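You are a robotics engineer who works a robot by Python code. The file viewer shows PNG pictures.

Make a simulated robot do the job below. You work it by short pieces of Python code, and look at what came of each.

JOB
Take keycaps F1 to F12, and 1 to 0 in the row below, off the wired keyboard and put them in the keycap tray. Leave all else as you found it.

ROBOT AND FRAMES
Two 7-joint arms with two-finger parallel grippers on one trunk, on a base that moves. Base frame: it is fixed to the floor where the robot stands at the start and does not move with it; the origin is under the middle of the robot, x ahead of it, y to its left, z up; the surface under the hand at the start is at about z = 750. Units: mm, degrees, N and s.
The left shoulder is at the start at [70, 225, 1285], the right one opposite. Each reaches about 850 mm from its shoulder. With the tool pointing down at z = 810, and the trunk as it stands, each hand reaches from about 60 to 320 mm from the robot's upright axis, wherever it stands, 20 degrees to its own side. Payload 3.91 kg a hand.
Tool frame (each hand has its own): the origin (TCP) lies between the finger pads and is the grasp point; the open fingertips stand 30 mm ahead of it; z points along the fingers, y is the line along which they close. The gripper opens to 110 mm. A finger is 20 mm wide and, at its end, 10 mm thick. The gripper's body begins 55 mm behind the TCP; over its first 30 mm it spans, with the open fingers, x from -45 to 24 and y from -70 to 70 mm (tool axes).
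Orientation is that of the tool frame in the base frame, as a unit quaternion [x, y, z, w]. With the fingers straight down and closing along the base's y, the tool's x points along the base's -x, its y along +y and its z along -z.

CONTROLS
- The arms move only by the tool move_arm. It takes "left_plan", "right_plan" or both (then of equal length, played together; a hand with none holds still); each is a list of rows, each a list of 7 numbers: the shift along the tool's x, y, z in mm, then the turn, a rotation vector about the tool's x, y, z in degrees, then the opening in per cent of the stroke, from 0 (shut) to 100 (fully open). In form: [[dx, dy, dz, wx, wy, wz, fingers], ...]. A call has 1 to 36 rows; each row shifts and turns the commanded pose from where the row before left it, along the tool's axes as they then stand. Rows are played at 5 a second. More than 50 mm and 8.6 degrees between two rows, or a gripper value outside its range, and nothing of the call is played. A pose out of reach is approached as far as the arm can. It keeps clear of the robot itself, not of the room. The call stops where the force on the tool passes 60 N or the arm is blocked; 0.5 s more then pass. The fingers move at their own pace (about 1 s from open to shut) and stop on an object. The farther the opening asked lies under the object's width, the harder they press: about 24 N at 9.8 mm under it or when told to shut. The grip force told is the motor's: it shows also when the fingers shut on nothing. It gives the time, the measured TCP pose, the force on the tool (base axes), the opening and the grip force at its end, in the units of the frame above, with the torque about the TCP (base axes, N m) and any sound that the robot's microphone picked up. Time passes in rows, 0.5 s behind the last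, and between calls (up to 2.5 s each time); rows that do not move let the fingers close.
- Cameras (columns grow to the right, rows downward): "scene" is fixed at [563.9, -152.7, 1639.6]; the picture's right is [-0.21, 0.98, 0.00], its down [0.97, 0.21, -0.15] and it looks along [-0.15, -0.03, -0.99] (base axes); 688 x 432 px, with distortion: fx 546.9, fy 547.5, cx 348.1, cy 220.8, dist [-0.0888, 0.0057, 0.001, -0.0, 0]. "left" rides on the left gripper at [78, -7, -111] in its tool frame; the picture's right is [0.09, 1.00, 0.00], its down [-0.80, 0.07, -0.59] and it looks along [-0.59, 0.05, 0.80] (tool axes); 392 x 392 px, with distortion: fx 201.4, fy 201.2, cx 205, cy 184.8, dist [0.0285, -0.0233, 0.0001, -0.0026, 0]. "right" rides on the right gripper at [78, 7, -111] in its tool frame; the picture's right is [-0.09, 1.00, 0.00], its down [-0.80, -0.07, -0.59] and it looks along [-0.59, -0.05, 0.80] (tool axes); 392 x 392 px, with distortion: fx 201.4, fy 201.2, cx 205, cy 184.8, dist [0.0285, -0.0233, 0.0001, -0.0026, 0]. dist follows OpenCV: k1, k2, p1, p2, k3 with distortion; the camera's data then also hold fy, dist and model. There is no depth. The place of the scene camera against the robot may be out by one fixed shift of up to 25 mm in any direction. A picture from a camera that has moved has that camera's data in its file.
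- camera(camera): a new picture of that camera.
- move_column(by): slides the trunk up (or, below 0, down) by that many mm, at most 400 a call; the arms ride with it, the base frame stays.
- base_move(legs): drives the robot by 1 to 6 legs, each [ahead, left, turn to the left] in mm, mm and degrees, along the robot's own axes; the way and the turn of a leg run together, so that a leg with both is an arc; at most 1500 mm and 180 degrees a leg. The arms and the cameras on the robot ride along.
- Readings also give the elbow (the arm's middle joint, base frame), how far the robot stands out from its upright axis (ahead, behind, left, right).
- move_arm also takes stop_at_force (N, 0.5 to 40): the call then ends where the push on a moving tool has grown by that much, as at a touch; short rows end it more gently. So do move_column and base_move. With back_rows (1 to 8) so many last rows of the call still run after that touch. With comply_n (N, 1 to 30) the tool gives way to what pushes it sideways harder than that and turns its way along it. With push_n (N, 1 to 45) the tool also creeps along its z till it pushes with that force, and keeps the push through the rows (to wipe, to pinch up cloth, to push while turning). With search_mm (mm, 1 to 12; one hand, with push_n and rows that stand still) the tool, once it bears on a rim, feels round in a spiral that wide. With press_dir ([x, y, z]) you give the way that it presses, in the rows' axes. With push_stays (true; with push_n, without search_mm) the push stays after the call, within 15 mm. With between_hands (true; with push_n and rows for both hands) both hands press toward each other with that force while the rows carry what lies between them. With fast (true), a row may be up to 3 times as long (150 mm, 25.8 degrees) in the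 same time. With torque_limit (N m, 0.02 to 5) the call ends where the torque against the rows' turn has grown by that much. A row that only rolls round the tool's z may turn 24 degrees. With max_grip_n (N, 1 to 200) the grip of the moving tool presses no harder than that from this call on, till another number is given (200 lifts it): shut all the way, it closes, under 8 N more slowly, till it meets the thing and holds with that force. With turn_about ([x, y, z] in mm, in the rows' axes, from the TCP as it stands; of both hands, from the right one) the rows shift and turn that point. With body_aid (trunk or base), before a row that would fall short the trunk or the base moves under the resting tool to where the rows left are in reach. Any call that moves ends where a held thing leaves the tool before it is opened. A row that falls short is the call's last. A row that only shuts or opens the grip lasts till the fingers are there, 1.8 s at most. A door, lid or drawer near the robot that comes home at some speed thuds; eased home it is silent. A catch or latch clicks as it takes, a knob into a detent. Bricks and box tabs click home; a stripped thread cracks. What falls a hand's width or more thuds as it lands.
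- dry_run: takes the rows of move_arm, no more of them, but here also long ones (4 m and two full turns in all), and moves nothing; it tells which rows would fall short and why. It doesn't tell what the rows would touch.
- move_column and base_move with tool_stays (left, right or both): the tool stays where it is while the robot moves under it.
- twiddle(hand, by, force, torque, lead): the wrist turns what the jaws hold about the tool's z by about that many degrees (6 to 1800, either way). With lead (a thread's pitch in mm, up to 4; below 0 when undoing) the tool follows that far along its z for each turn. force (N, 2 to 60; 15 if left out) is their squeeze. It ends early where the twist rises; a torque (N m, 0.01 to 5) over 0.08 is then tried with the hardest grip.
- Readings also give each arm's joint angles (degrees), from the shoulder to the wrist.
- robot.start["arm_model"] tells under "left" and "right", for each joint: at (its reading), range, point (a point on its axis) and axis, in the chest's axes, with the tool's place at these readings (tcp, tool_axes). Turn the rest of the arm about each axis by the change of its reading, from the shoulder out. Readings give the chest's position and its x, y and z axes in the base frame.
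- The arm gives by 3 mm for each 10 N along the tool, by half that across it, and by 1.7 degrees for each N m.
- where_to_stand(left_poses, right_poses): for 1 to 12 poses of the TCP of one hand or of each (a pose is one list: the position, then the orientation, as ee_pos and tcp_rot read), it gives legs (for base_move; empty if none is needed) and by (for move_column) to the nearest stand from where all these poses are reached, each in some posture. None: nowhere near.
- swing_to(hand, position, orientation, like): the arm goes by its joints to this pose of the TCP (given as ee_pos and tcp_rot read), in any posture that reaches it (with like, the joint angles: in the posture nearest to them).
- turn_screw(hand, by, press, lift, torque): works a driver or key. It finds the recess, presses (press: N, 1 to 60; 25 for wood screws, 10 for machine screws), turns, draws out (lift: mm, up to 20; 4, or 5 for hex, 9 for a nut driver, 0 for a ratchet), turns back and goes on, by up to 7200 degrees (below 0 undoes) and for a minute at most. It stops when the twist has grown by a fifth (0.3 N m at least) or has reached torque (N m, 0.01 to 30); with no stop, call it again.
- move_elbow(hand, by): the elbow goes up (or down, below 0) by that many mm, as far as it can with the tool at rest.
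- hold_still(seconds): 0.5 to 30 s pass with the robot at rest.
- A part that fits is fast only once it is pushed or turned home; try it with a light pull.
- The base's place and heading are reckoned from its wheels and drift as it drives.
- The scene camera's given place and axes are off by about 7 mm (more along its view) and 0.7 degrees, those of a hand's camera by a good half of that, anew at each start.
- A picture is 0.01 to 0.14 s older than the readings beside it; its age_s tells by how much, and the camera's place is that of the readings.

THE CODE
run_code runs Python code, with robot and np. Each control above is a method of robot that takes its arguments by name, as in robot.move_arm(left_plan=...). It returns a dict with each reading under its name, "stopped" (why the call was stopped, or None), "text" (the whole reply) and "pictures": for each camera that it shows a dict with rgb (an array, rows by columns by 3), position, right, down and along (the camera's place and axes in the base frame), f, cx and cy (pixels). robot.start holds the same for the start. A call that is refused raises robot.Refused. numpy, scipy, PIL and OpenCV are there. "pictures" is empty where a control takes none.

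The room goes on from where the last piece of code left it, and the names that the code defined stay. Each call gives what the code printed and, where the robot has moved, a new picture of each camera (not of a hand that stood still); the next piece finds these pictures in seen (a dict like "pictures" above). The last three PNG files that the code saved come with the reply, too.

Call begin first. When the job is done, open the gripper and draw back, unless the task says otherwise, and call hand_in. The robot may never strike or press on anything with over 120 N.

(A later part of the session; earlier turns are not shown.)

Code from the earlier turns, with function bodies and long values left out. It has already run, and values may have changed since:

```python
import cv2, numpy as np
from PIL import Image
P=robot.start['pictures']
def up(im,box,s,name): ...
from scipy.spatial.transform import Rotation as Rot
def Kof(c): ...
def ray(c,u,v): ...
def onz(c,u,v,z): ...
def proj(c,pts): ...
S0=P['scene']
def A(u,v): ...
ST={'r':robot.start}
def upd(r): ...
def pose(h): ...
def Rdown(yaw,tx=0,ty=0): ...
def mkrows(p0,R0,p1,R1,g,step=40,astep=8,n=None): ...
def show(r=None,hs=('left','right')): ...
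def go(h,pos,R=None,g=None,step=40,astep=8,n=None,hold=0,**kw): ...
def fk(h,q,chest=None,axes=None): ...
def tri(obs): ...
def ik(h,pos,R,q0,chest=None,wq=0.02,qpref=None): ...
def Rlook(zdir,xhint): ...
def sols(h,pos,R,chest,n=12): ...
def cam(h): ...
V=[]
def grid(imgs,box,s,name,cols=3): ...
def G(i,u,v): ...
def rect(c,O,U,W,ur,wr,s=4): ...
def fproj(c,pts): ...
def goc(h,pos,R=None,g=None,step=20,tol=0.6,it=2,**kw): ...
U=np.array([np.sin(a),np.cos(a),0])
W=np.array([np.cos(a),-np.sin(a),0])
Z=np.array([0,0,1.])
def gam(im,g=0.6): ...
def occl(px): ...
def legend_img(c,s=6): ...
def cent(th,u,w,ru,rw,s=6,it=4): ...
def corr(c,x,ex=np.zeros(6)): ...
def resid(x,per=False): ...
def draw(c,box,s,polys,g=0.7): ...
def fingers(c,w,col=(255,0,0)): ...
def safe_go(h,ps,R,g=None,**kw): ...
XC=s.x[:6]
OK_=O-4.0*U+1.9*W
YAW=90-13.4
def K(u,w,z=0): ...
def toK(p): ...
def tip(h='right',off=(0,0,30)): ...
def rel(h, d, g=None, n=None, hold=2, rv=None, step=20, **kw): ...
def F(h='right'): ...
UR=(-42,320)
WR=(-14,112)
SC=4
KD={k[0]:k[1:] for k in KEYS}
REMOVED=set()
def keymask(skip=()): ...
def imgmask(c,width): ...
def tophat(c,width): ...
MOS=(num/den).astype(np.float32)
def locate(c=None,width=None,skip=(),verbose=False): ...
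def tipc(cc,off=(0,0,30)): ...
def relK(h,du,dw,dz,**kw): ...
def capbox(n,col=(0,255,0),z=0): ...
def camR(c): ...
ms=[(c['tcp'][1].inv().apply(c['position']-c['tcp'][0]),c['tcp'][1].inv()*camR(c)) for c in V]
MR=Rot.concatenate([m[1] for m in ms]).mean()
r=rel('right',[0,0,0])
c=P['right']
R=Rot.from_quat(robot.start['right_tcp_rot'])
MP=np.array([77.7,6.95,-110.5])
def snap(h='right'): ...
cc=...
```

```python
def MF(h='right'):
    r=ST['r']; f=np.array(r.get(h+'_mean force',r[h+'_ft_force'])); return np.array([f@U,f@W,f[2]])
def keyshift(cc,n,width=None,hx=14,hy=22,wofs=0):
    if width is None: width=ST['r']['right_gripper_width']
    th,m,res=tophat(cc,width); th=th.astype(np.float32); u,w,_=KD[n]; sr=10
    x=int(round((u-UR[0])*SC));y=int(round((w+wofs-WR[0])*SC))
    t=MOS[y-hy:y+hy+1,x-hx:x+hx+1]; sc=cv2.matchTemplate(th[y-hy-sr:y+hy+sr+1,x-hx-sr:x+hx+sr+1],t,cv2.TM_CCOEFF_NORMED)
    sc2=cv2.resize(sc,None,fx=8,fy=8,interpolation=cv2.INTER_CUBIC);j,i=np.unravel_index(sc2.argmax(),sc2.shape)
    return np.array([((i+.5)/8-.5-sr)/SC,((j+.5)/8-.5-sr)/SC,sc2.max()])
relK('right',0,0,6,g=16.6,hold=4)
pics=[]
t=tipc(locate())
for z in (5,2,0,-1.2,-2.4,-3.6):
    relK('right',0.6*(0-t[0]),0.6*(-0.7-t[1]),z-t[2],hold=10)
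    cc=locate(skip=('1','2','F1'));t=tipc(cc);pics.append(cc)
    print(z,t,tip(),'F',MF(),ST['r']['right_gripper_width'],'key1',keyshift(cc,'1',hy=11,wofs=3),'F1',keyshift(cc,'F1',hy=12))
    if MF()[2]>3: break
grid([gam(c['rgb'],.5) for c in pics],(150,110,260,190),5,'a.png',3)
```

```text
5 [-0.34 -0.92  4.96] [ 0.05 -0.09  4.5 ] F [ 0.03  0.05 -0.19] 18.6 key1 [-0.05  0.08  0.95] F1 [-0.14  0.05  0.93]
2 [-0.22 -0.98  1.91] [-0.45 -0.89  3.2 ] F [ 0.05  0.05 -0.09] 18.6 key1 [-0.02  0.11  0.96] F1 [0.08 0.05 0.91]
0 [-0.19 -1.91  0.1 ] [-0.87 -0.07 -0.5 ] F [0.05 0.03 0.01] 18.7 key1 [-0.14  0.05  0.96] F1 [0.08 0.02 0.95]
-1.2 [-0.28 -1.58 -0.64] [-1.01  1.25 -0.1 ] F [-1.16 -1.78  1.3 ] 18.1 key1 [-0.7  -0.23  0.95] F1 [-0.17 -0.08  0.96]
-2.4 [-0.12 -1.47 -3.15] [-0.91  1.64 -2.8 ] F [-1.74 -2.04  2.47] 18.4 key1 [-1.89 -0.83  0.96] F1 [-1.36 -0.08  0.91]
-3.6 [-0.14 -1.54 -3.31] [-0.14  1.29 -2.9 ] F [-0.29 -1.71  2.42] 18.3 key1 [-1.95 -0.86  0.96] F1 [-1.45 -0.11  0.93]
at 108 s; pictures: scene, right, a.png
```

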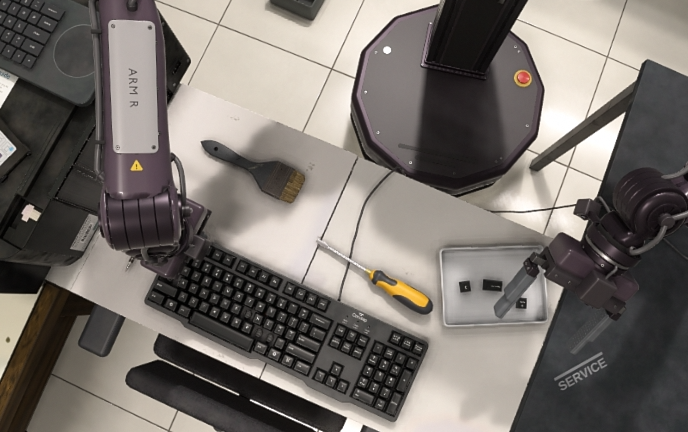

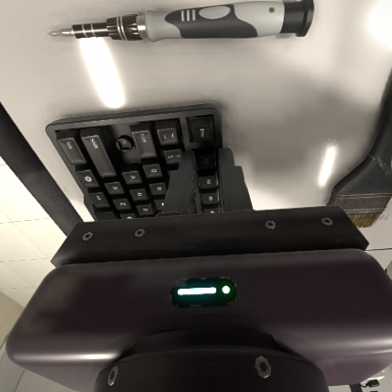

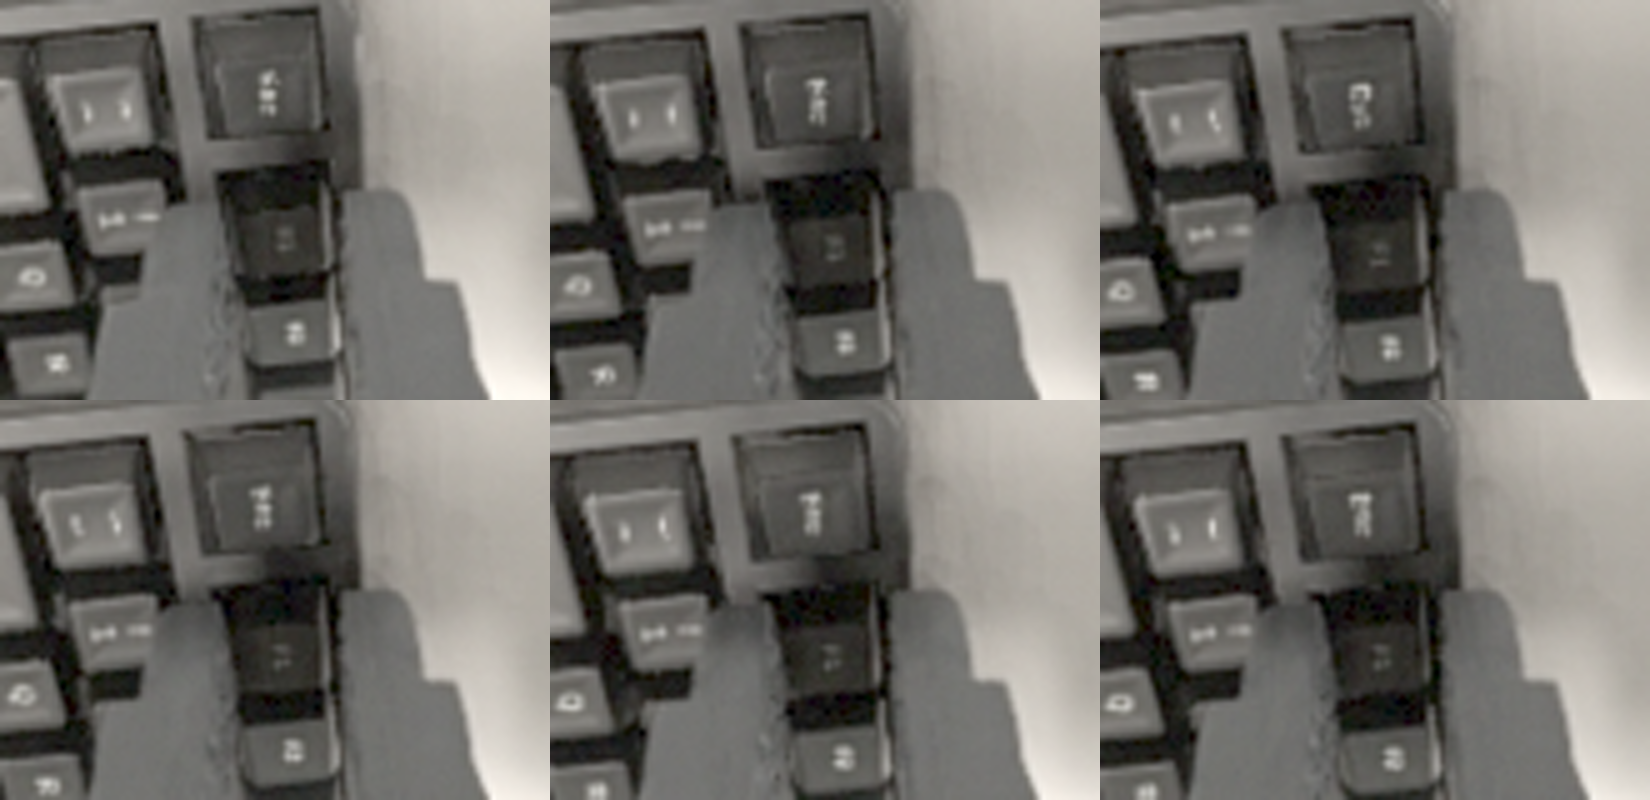

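```python
relK('right',0,-0.5,12,n=4,hold=2); relK('right',0,0,20,hold=2)
cc=locate(verbose=True);print(tipc(cc),tip())
def kbshift(img,ref=S0,box=(320,305,425,420)):
    a=ref['rgb'].mean(2).astype(np.float32);b=img['rgb'].mean(2).astype(np.float32)
    out=[]
    for (x0,y0,x1,y1) in((150,280,200,320),(350,345,420,410)):
        sc=cv2.matchTemplate(b[y0-8:y1+8,x0-8:x1+8],a[y0:y1,x0:x1],cv2.TM_CCOEFF_NORMED)
        s2=cv2.resize(sc,None,fx=10,fy=10,interpolation=cv2.INTER_CUBIC);j,i=np.unravel_index(s2.argmax(),s2.shape)
        d=np.array([(i+.5)/10-8.5,(j+.5)/10-8.5]);m=np.array([(x0+x1)/2,(y0+y1)/2])
        e=onz(ref,*(m+d),773)-onz(ref,*m,773); out.append([e@U,e@W,s2.max()])
    return np.array(out)
print(kbshift(cam('scene')))
def Rhold(az,tilt):
    a=np.radians(az);t=np.radians(tilt)
    return Rlook([np.cos(a)*np.sin(t),np.sin(a)*np.sin(t),-np.cos(t)],[0,0,-1])
ch=np.array(ST['r']['chest position'])
for u_,az,tl in((260,-38,42),(260,-38,48),(300,-45,45)):
    R=Rhold(az,tl);p=K(u_,2,-7.2)-R.apply([10,0,30]);print(u_,az,tl,p);sols('left',p,R,ch,6)
print('park');R=Rhold(5,45);sols('left',[560,290,900],R,ch,6)
show()
```

```text
loc n 16 err 0.06 ex [-3.03  1.12 -0.1   0.06 -0.02 -0.41]
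[ 1.11 -2.79 28.63] [ 0.81  0.47 28.9 ]
[[0.64 3.1  0.98]
 [0.37 0.24 0.97]]
260 -38 42 [ 608.26 -145.69  794.79]
[ 32.  -9. -37.  69. -18. -55.  21.] elbow [239. 167. 903.]
[ 24. -20. -26.  70.   1. -58. -10.] elbow [200. 115. 897.]
[ 36.  -5. -43.  68. -24. -53.  34.] elbow [258. 184. 913.]
[ 55.   3. -69.  66. -36. -39.  72.] elbow [323. 225. 979.]
[ 24. -20. -26.  70.   1. -58. -10.] elbow [200. 115. 897.]
260 -38 48 [ 605.93 -143.87  793.31]
[ 26.  -9. -36.  72. -11. -50.  13.] elbow [216. 167. 888.]
[ 44.   4. -60.  71. -24. -42.  54.] elbow [288. 232. 936.]
[ 26. -10. -35.  72. -10. -50.  11.] elbow [213. 164. 887.]
300 -45 45 [ 617.49 -104.56  794.08]
[ 37.   3. -41.  70. -36. -43.  37.] elbow [266. 227. 915.]
[ 75.  13. -99.  72. -27. -17.  92.] elbow [ 357.  273. 1064.]
[ 41.   5. -46.  70. -37. -40.  44.] elbow [278. 239. 926.]
park
[ 25.  55. -21. 114. -64. -51. 107.] elbow [165. 467. 991.]
[  6.  -4.  10. 119.   3. -79.  -9.] elbow [124. 209. 850.]
[ 15.  32.   2. 113. -72. -64.  88.] elbow [157. 385. 904.]
[  6.  -3.  11. 119.  -4. -79.  -3.] elbow [124. 212. 849.]
[ 22.  51. -16. 114. -66. -53. 104.] elbow [162. 456. 974.]
[  7.  -5.   8. 118.  11. -79. -17.] elbow [126. 205. 850.]
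t 110.1 stopped None chest [5.3, -1.2, 1145.3]
  left [560.1, 108.8, 930.3] [0.049, 0.881, -0.151, 0.445] F [0.3, 0.4, -0.8] w 110.2 gf 0.0 J [21.3, 34.0, -21.5, 119.5, -49.0, -52.0, 87.0] E [179.7, 387.6, 915.1]
  right [556.7, -405.3, 831.9] [-0.619, 0.785, 0.001, 0.0] F [-0.5, 0.3, 0.4] w 18.8 gf 0.0 J [103.8, 48.5, -124.6, 69.7, -70.0, 16.7, 35.0] E [277.9, -438.5, 1183.7]
at 110 s; pictures: scene, right
```

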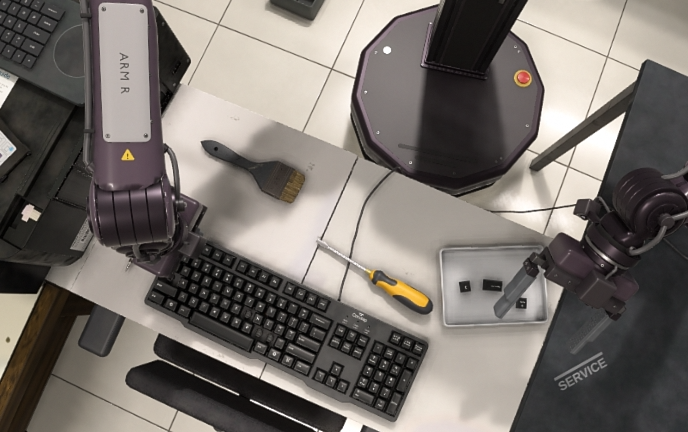

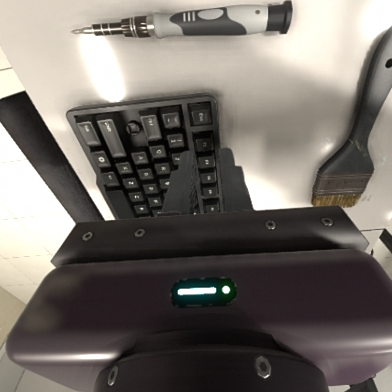

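```python
def rebase(cc,gain=1.0,ygain=1.0):
    global OK_,U,W,YAW
    ex=cc['ex']; ctr=cc['tcp'][0]+cc['tcp'][1].apply([0,0,30])
    dR=Rot.from_euler('z',-ex[5]*ygain,degrees=True)
    OK_=ctr+dR.apply(OK_-ctr)-gain*np.array([ex[0],ex[1],0]); U=dR.apply(U); W=dR.apply(W)
    YAW=np.degrees(np.arctan2(U[1],U[0]))
KB0=(OK_.copy(),U.copy(),W.copy())
rebase(cc); print(OK_,YAW); cc=locate(verbose=True)
RH=Rhold(-38,44)
def holdpos(u,w=2,z=-7.2,R=None): 
    R=R or RH
    return K(u,w,z)-R.apply([10,0,30])
r=safe_go('left',holdpos(262)+[-20,40,90],RH,0,step=25,hold=2); show()
```

```text
[ 559.06 -407.03  773.  ] 77.01100354405177
loc n 17 err 0.07 ex [ 0.02  0.03 -0.12  0.02  0.01 -0.01]
t 112.5 stopped None chest [4.8, -2.0, 1143.3]
  left [584.0, -102.1, 885.5] [0.302, 0.876, -0.122, 0.356] F [-0.8, 0.8, 0.0] w 0.0 gf 18.9 J [44.8, 7.3, -44.9, 87.0, -53.2, -54.9, 69.1] E [291.3, 249.9, 942.0]
  right [557.2, -405.4, 832.8] [-0.619, 0.785, 0.0, 0.001] F [0.1, -0.5, -0.7] w 18.8 gf 0.1 J [104.0, 48.6, -124.5, 70.1, -70.1, 16.6, 35.2] E [277.9, -442.7, 1182.6]
at 113 s; pictures: scene, left
```

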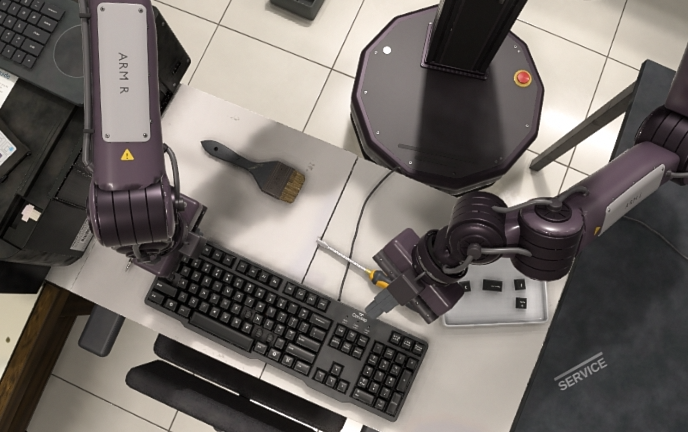

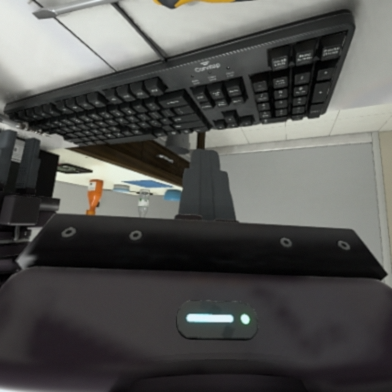

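```python
r=go('left',holdpos(262)+[0,0,40],RH,step=20,hold=1)
r=go('left',holdpos(262)+[0,0,8],RH,step=8,hold=3); show(hs=['left']); print(tip('left',(10,0,30)))
c=cam('left'); Image.fromarray(cv2.resize(gam(c['rgb'])[::-1,::-1][150:],None,fx=3,fy=3,interpolation=cv2.INTER_CUBIC)).save('a.png')
up(gam(cam('scene')['rgb']),(300,200,520,370),5,'b.png')
```

```text
t 115.5 stopped None chest [5.2, -1.3, 1142.5]
  left [608.7, -144.9, 798.5] [0.303, 0.877, -0.121, 0.353] F [-0.2, 0.2, 0.3] w 0.0 gf 18.9 J [46.3, 2.9, -57.6, 70.1, -31.5, -45.0, 57.4] E [296.3, 222.1, 943.5]
[260.88   1.75  -3.07]
at 116 s; pictures: scene, left, a.png, b.png
```

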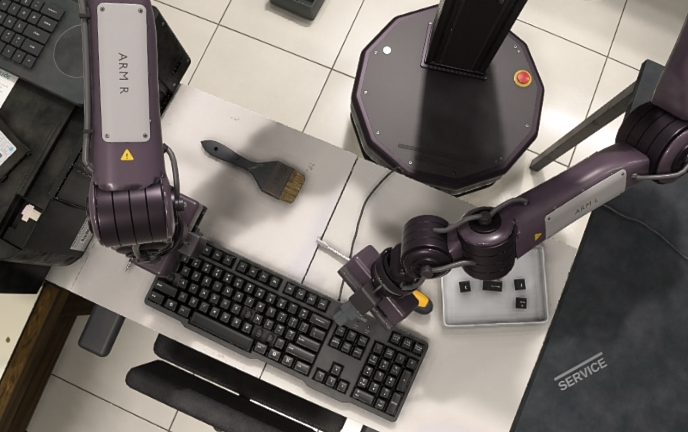

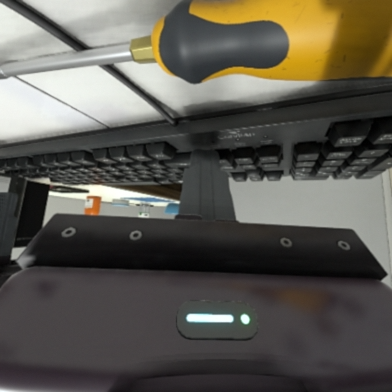

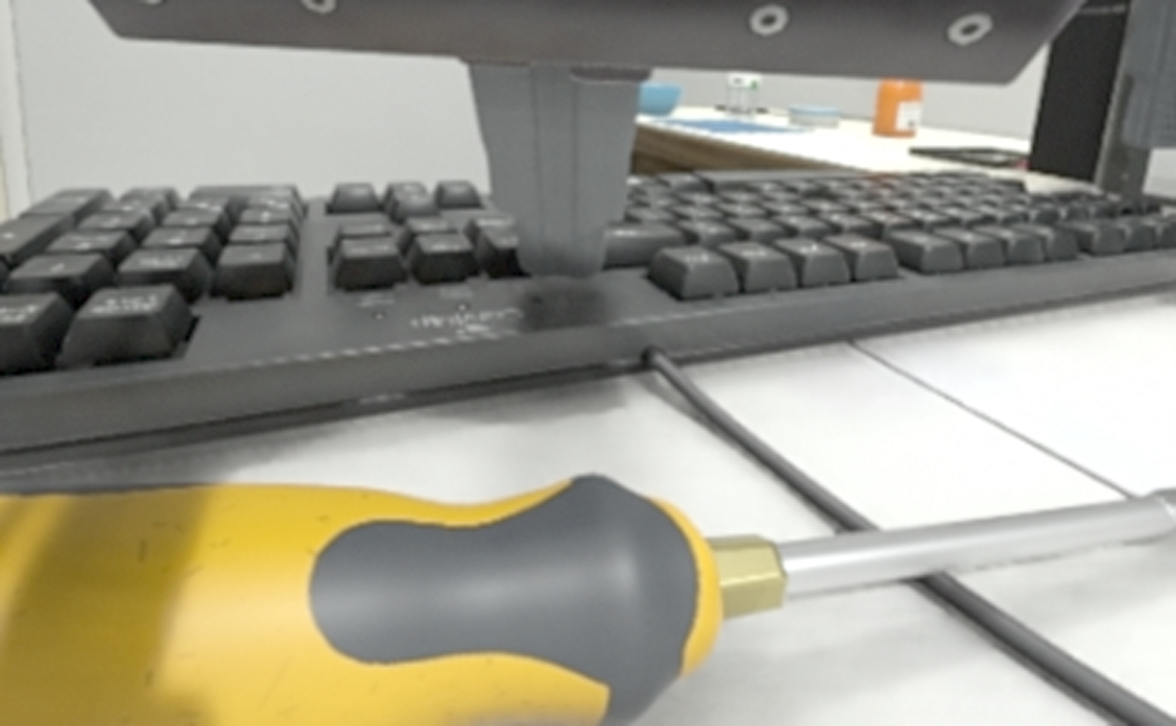

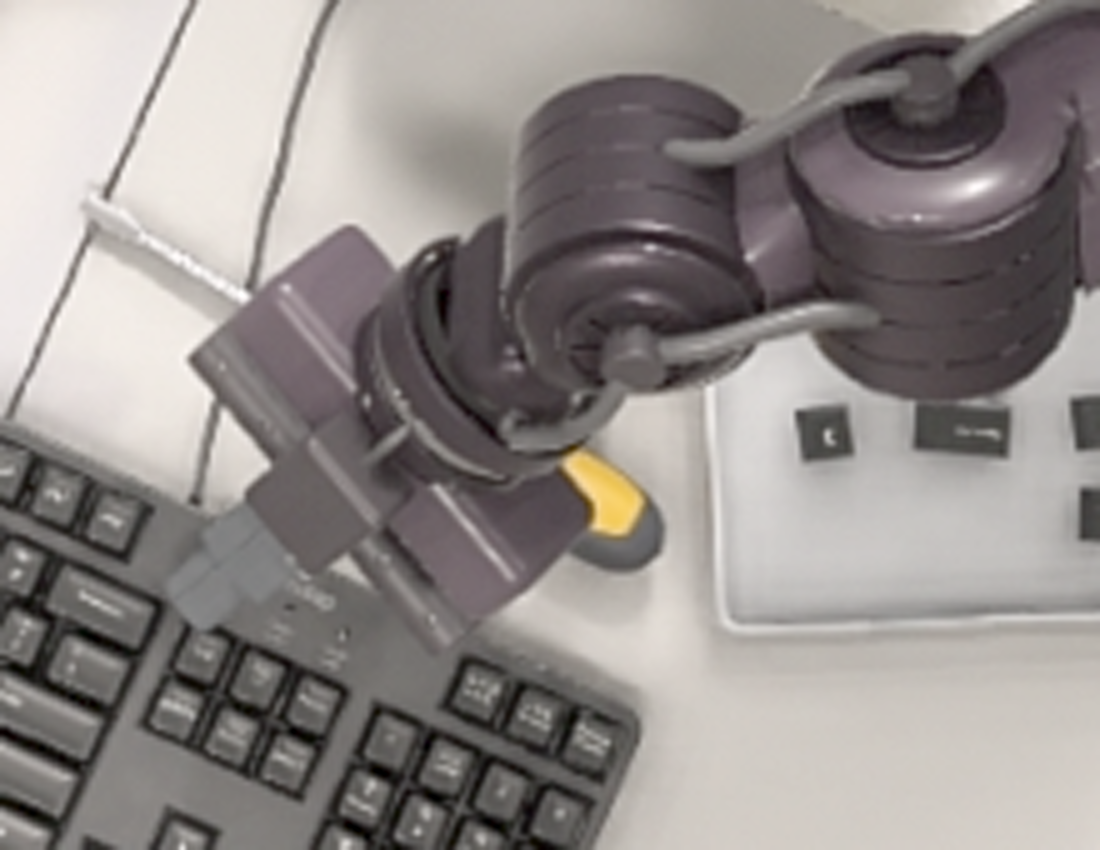

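```python
relK('left',0,2,0)
for i in range(14):
    r=relK('left',0,0,-1,hold=3)
    print(tip('left',(10,0,30)),MF('left'),r['left_moment'])
    if MF('left')[2]>17: break
cc=locate(verbose=True);print(tipc(cc),tip())
c=cam('left'); Image.fromarray(cv2.resize(gam(c['rgb'])[::-1,::-1][150:],None,fx=3,fy=3,interpolation=cv2.INTER_CUBIC)).save('a.png')
```

```text
[261.32   4.11  -2.17] [ 0.02  0.01 -0.07] [0.02, 0.01, 0.06]
[263.87   4.96  -2.57] [-0.14 -0.08  0.02] [-0.02, 0.0, 0.03]
[261.79   4.82  -3.57] [ 0.12 -0.05 -0.08] [-0.02, 0.02, 0.03]
[261.86   3.78  -4.97] [-0.01 -0.21 -0.05] [0.01, 0.0, -0.01]
[262.16   4.63  -5.77] [-0.19  0.19 -0.21] [0.02, 0.02, -0.03]
[261.72   3.89  -6.55] [0.25 0.35 0.55] [-0.01, -0.01, 0.04]
[261.63   3.86  -6.51] [1.15 0.34 4.14] [0.0, -0.06, 0.0]
[261.5    3.83  -6.5 ] [-0.18  1.17  3.51] [-0.03, -0.07, 0.03]
[261.57   3.79  -6.56] [-0.18  1.3   4.89] [-0.04, -0.08, 0.0]
[261.5    3.78  -6.55] [-0.1  -0.39  6.77] [-0.08, -0.03, 0.02]
[261.5    3.83  -6.53] [-0.35 -1.39  8.07] [-0.07, -0.08, 0.0]
[261.47   3.87  -6.57] [0.47 0.37 9.71] [-0.05, -0.15, -0.01]
[261.56   3.84  -6.57] [ 0.96 -0.15 11.21] [-0.06, -0.11, 0.01]
[261.5    3.83  -6.55] [ 3.15 -2.18 15.01] [-0.02, -0.1, 0.0]
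loc n 14 err 0.04 ex [-0.38 -0.51  0.12 -0.02  0.01 -0.03]
[ 1.42 -3.4  29.17] [ 2.04 -3.05 28.8 ]
at 130 s; pictures: scene, left, a.png
```

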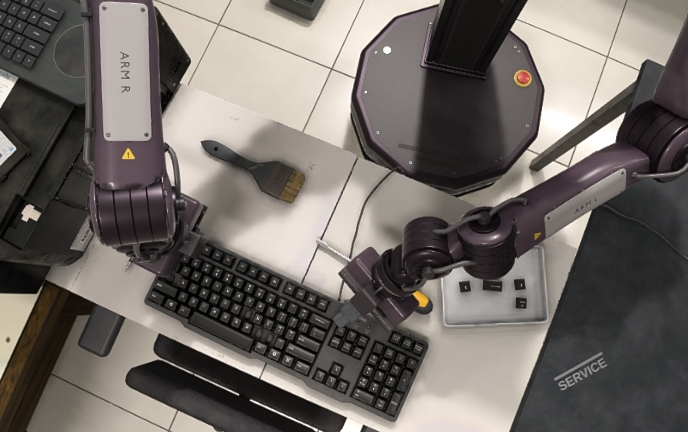

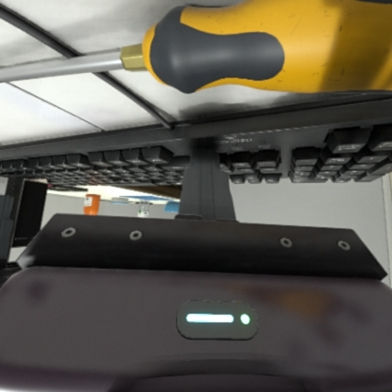

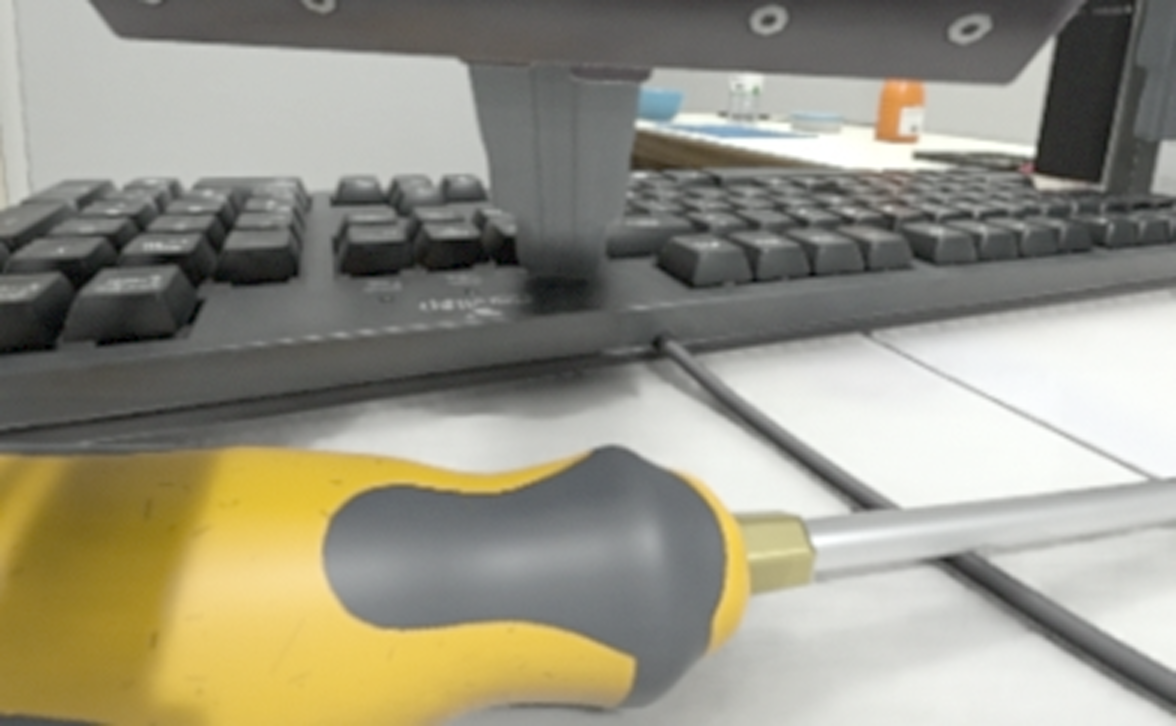

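```python
for i in range(6):
    r=relK('left',0.3,-0.3,-1,hold=3)
    if MF('left')[2]>20: break
print(MF('left'))
def servo(tgt,off,zs,skip=(),gain=0.8,hold=3,fmax=3,verbose=True):
    cc=locate(skip=skip);t=tipc(cc,off)
    for z in zs:
        relK('right',gain*(tgt[0]-t[0]),gain*(tgt[1]-t[1]),z-t[2],hold=hold,step=3)
        cc=locate(skip=skip);t=tipc(cc,off)
        if verbose: print('  z',z,t,'F',MF(),'n',cc['n'],'ex',cc['ex'][:3])
        if np.linalg.norm(MF())>fmax: break
    return cc,t
Rg=Rdown(YAW,8,0)
r=go('right',K(0,-0.25,14)-Rg.apply([0,0,30]),Rg,17,hold=2)
cc,t=servo((0,-0.25),(0,0,30),(8,5,3),skip=('F1','1','2'))
print(ST['r']['right_gripper_width'],MF('left'))
```

```text
[ 1.42 -0.6  21.5 ]
  z 8 [-0.61  0.63  7.94] F [0.26 0.01 0.11] n 9 ex [-1.12 -0.06 -0.1 ]
  z 5 [ 0.07 -0.84  5.22] F [-0.12 -0.32 -0.03] n 11 ex [-0.39  0.54 -0.05]
  z 3 [-1.09 -0.15  2.26] F [-0.04 -0.02  0.54] n 11 ex [-0.15  1.61  0.14]
18.8 [ 1.63 -0.72 20.95]
at 139 s; pictures: scene, right
```

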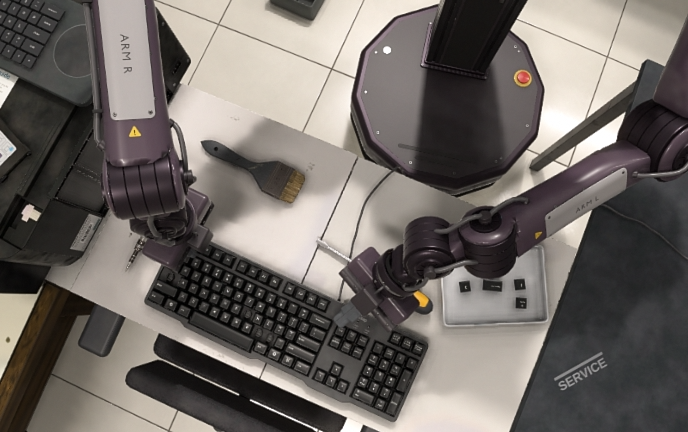

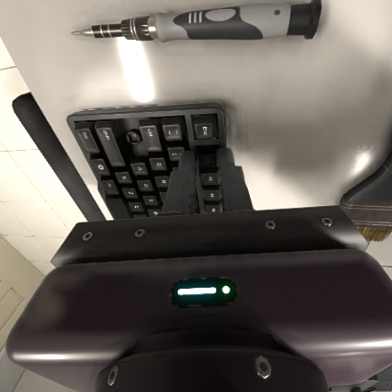

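```python
pics=[]
for z in (0,-1.5,-2.7,-3.9):
    relK('right',0.5*(0-t[0]),0.5*(-0.25-t[1]),z-t[2],hold=10)
    cc=locate(skip=('1','2','F1'));t=tipc(cc);pics.append(cc)
    print(z,t,tip(),'F',MF(),ST['r']['right_gripper_width'],'key1',keyshift(cc,'1',hy=11,wofs=3),'F1',keyshift(cc,'F1',hy=12))
    if MF()[2]>3: break
grid([gam(c['rgb'],.5) for c in pics],(150,110,260,190),6,'a.png',2)
```

```text
0 [-0.26  0.61 -0.07] [-0.62  1.1   0.18] F [-0.09  0.08  0.03] 18.8 key1 [0.08 0.05 0.93] F1 [0.08 0.11 0.92]
-1.5 [ 0.07 -1.59 -2.15] [ 0.32  0.01 -3.23] F [-0.66 -0.54 -0.47] 18.4 key1 [-0.11  0.08  0.93] F1 [-0.05 -0.05  0.94]
-2.7 [ 0.16 -1.35 -1.86] [ 0.37  0.23 -3.04] F [ 0.07 -2.67 -1.19] 18.2 key1 [-0.08  0.08  0.93] F1 [0.02 0.02 0.89]
-3.9 [ 0.09 -1.   -3.8 ] [-0.63  0.76 -3.54] F [-1.12 -4.58  1.4 ] 17.8 key1 [-1.11 -0.7   0.92] F1 [-0.64 -0.14  0.94]
at 149 s; pictures: scene, right, a.png
```

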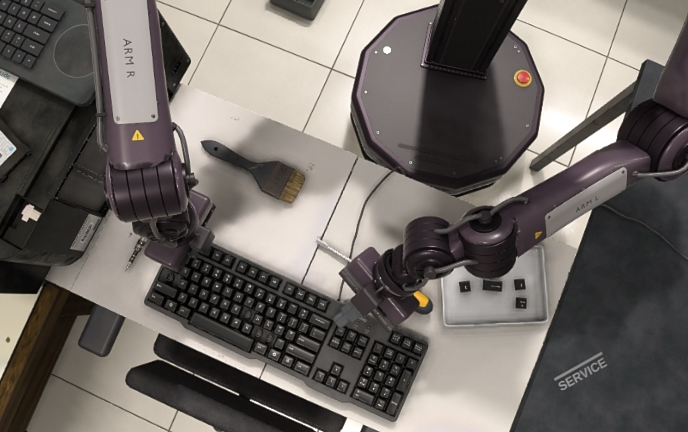

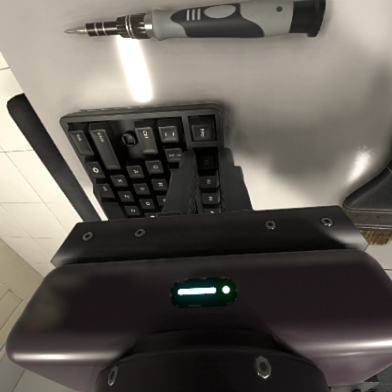

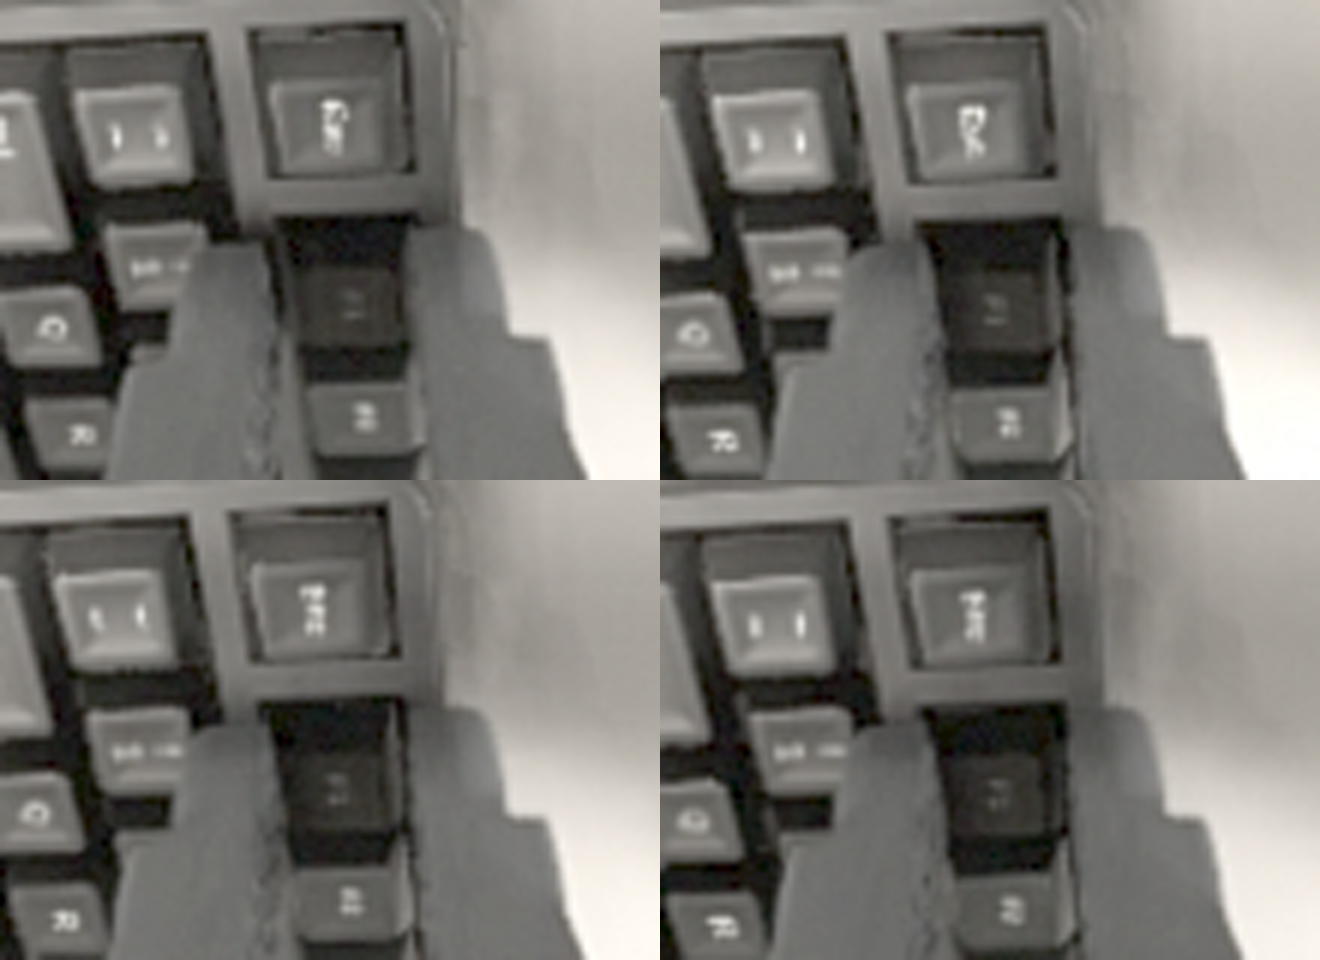

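```python
print(kbshift(cam('scene')))
r=relK('right',0,0,0,g=0,hold=6)
cc=locate(skip=('1','2','F1'));t=tipc(cc)
print('closed',t,MF(),r['right_gripper_width'],r['right_grasp_force'],'key1',keyshift(cc,'1',hy=11,wofs=3),'F1',keyshift(cc,'F1',hy=12))
pics=[cc]
for i in range(12):
    r=relK('right',0,0,1,hold=4)
    cc=locate(skip=('1','2','F1'));t=tipc(cc);pics.append(cc)
    print(i,t,tip(),'F',MF(),r['right_gripper_width'],'L',MF('left'),[l for l in r['text'].split('\n') if 'sound' in l or 'heard' in l],r['stopped'])
    if MF()[2]<-16: break
grid([gam(c['rgb'],.5) for c in pics[::2]],(150,110,260,190),4,'a.png',3)
```

```text
[[0.77 4.08 0.99]
 [0.37 0.25 0.97]]
few features 0
closed [ 0.38  2.04 -1.88] [ 0.3  -2.49  3.98] 0.2 18.4 key1 [-0.14  1.64  0.71] F1 [-1.42  0.67  0.56]
few features 0
0 [ 0.45  2.16 -1.74] [ 1.12  2.33 -1.52] F [ 0.68 -0.58  2.41] 0.2 L [-0.24  1.68 20.59] [] None
few features 0
1 [-0.77  0.48 -1.35] [-1.46  0.6  -0.72] F [0.25 0.3  0.67] 0.2 L [ 0.1   1.1  20.63] [] None
few features 0
2 [-0.19  1.35 -0.95] [-0.8   1.68 -1.42] F [0.03 0.1  0.32] 0.2 L [ 0.29  1.7  20.35] [] None
few features 0
3 [-0.89  1.34  0.11] [-0.15  1.84 -0.22] F [-0.01 -0.28  0.25] 0.2 L [-0.22  1.85 20.49] [] None
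few features 0
4 [0.04 1.91 0.65] [0.07 1.48 0.88] F [-0.14 -0.12  0.52] 0.2 L [-0.06  1.52 21.19] [] None
few features 0
5 [-0.46  0.6   2.01] [-0.69  0.84  1.68] F [-0.24  0.1   0.17] 0.2 L [-0.19  1.27 20.76] [] None
few features 0
6 [-0.08  1.83  3.4 ] [-0.33  1.06  3.68] F [-0.14 -0.06 -0.35] 0.2 L [-0.05  1.28 20.51] [] None
few features 0
7 [-1.32  1.22  5.25] [-1.67  1.47  4.88] F [-0.16  0.27  0.09] 0.2 L [-0.18  0.96 20.61] [] None
few features 0
8 [-1.48  2.53  6.57] [-1.42  2.55  7.68] F [-0.09  0.    0.21] 0.2 L [-0.04  1.1  20.46] [] None
few features 0
9 [-1.48  2.53  6.47] [-1.42  2.55  7.58] F [0.31 0.   0.09] 0.2 L [-0.22  1.42 20.79] [] None
few features 0
10 [-1.63  1.04  8.07] [-1.28  1.38  8.98] F [ 0.09 -0.25 -0.01] 0.2 L [ 0.14  1.48 20.62] [] None
few features 0
11 [-1.79  1.19  9.18] [-1.88  1.01  9.38] F [ 0.29 -0.03  0.09] 0.2 L [-0.02  1.26 20.75] [] None
at 164 s; pictures: scene, right, a.png
```

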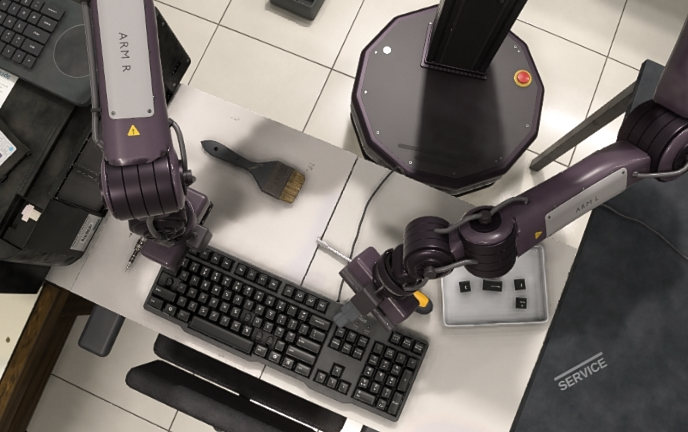

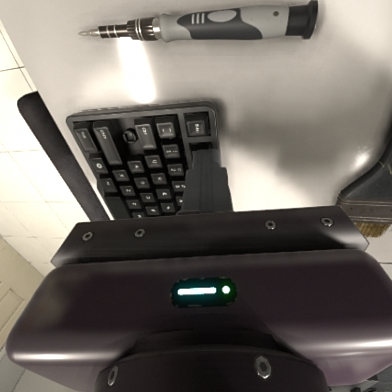

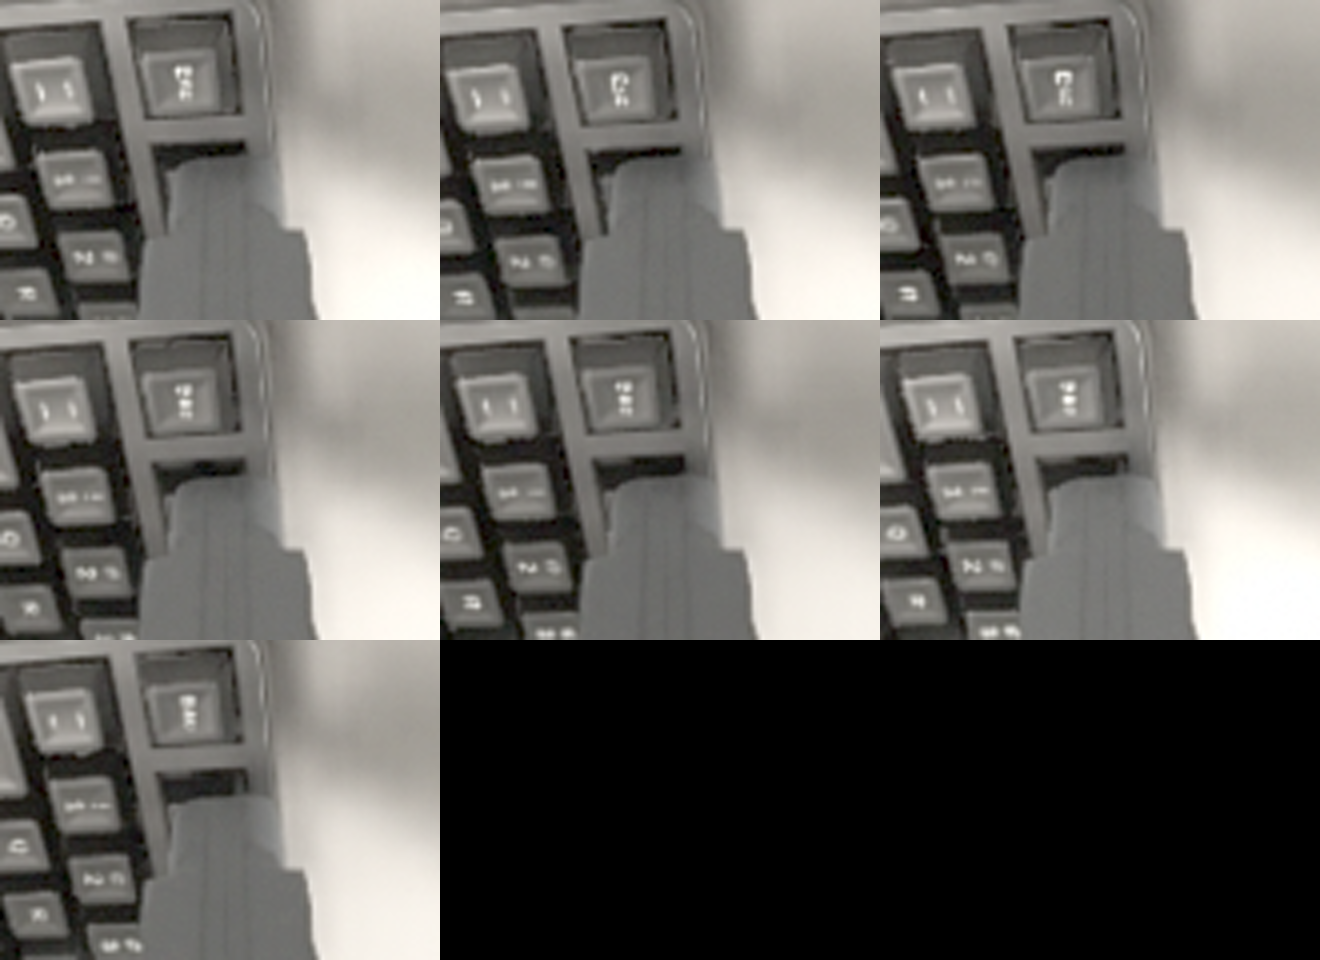

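```python
relK('right',0,0,15,g=17,hold=4)
print(kbshift(cam('scene')))
def coarse(c=None,width=None):
    global OK_
    if c is None: c=snap()
    if width is None: width=ST['r']['right_gripper_width']
    th,m,res=tophat(corr(c,XC),width); km=keymask(REMOVED)
    a=(np.clip(th,0,60)*m*(res>0.6)).astype(np.float32); a=(a-cv2.GaussianBlur(a,(0,0),14))*m
    b=(np.clip(MOS,0,80)*km).astype(np.float32)
    sr=36; sc=cv2.matchTemplate(np.pad(a,sr).astype(np.float32),b,cv2.TM_CCORR)
    j,i=np.unravel_index(sc.argmax(),sc.shape); d=np.array([i-sr,j-sr])/SC
    OK_=OK_+d[0]*U+d[1]*W; return d
print(coarse())
cc=locate(verbose=True); rebase(cc); cc=locate(verbose=True); print(OK_,YAW,tipc(cc))
Image.fromarray(draw(cc,(60,90,280,220),6,[capbox('F1'),capbox('Esc'),capbox('1'),capbox('F2')],.5)).save('a.png')
```

```text
[[ 2.58 10.    0.98]
 [ 1.62 -0.    0.94]]
[0.5 9. ]
loc n 11 err 0.05 ex [ 0.36  0.94  0.04 -0.    0.07 -1.13]
loc n 10 err 0.05 ex [-0.01  0.    0.04 -0.    0.06  0.  ]
[ 567.58 -409.35  773.  ] 78.14528516256699 [-1.71 -7.52 22.6 ]
at 165 s; pictures: scene, right, a.png
```

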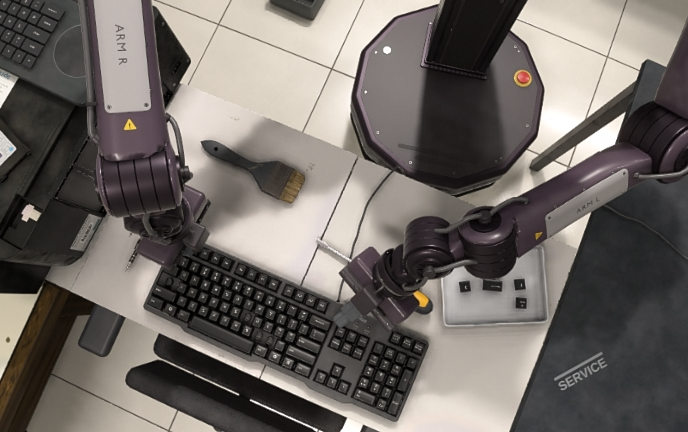

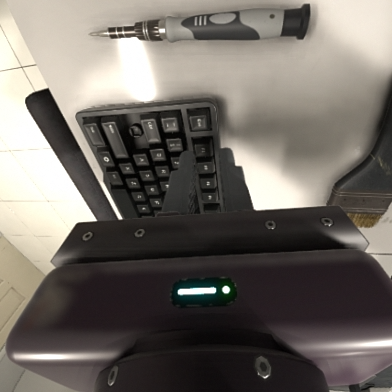

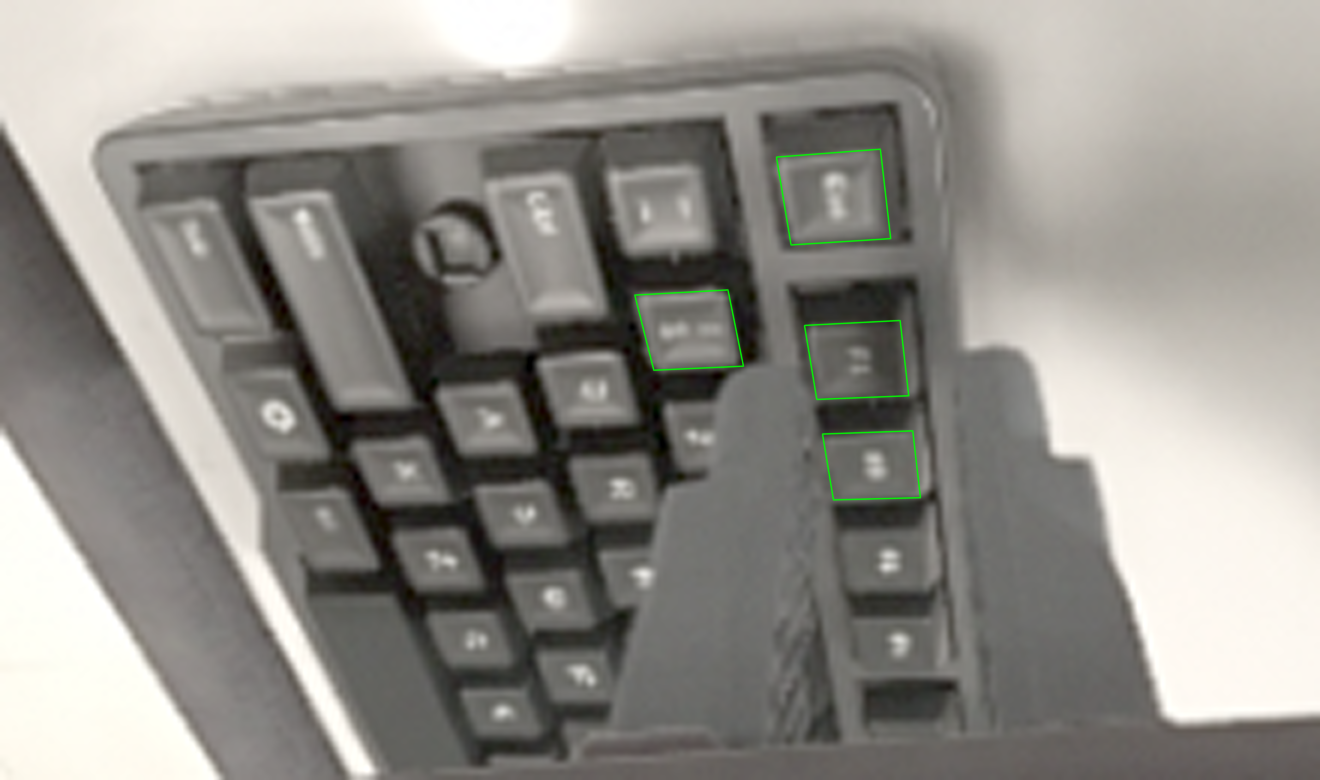

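```python
Rv=Rdown(YAW)
r=go('right',K(0,0,36)-Rv.apply([0,0,30]),Rv,17,hold=2)
for rep in range(2):
    t0=tipc(locate());print('start',t0)
    for i in range(7):
        relK('right',0,0,-4,n=2,hold=1)
        cc=locate();t=tipc(cc);print(t,tip(),cc['ex'][3:],ST['r']['right_joint angles'],ST['r']['chest position'])
    relK('right',0,0,28,hold=1)
```

```text
start [-0.59  0.6  35.21]
[ 1.65  2.24 32.02] [ 2.8   1.89 32.1 ] [ 0.01  0.02 -0.04] [103.5, 45.4, -125.6, 65.1, -69.9, 19.2, 31.9] [3.0, -1.9, 1143.3]
[ 0.91  2.22 29.21] [ 1.44  0.74 28.9 ] [ 0.03 -0.02 -0.07] [103.1, 45.4, -125.6, 64.9, -69.6, 19.1, 31.9] [3.0, -1.9, 1143.3]
[ 1.64  2.29 24.14] [ 3.07  1.22 23.6 ] [ 0.02  0.04 -0.  ] [102.4, 45.2, -125.5, 64.6, -69.1, 19.0, 32.0] [3.0, -1.9, 1143.3]
[ 2.38  2.46 20.48] [ 3.3   1.37 21.  ] [-0.01  0.06 -0.14] [101.9, 45.0, -125.4, 64.4, -68.7, 18.9, 32.1] [3.0, -1.9, 1143.3]
[ 2.16  2.63 16.39] [ 2.74  1.59 16.9 ] [ 0.    0.11 -0.09] [101.4, 45.0, -125.4, 64.3, -68.3, 18.7, 32.1] [3.0, -1.9, 1143.3]
[ 1.21  2.3  12.84] [ 1.55  0.82 13.  ] [ 0.    0.04 -0.06] [100.9, 45.0, -125.4, 64.1, -67.9, 18.6, 32.1] [3.0, -2.0, 1143.3]
[1.71 2.54 9.49] [2.94 0.12 8.8 ] [0.03 0.07 0.02] [100.4, 44.8, -125.3, 63.8, -67.5, 18.6, 32.2] [3.0, -1.9, 1143.3]
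start [ 2.5   3.19 37.42]
[ 2.53  2.92 32.33] [ 2.75  0.67 33.  ] [ 0.02  0.05 -0.02] [102.9, 45.3, -124.7, 64.6, -70.5, 18.8, 31.5] [3.0, -1.9, 1143.3]
[ 1.48  2.41 27.89] [ 2.67  0.79 27.9 ] [0.04 0.   0.04] [102.3, 45.4, -124.6, 64.5, -70.0, 18.6, 31.5] [3.0, -1.9, 1143.3]
[ 1.43  2.23 25.69] [ 2.31  1.48 25.5 ] [-0.    0.03 -0.08] [102.2, 45.5, -124.6, 64.5, -69.8, 18.5, 31.5] [3.0, -1.9, 1143.3]
[ 1.82  1.67 21.14] [ 2.32  0.56 21.6 ] [-0.01  0.09 -0.01] [101.6, 45.4, -124.5, 64.6, -69.3, 18.2, 31.8] [3.0, -1.9, 1143.3]
[ 1.97  2.43 17.04] [ 2.58  1.32 17.6 ] [-0.01  0.15 -0.02] [101.0, 45.2, -124.5, 64.1, -68.9, 18.2, 31.8] [3.0, -1.9, 1143.3]
[ 1.56  2.56 13.1 ] [ 3.78  2.19 13.4 ] [-0.    0.07 -0.09] [100.4, 45.0, -124.4, 63.6, -68.5, 18.2, 31.7] [3.0, -2.0, 1143.3]
[1.77 2.8  9.56] [2.69 2.32 9.  ] [-0.    0.   -0.15] [99.9, 45.0, -124.4, 63.5, -68.0, 18.1, 31.7] [3.0, -1.9, 1143.3]
at 178 s; pictures: scene, right
```

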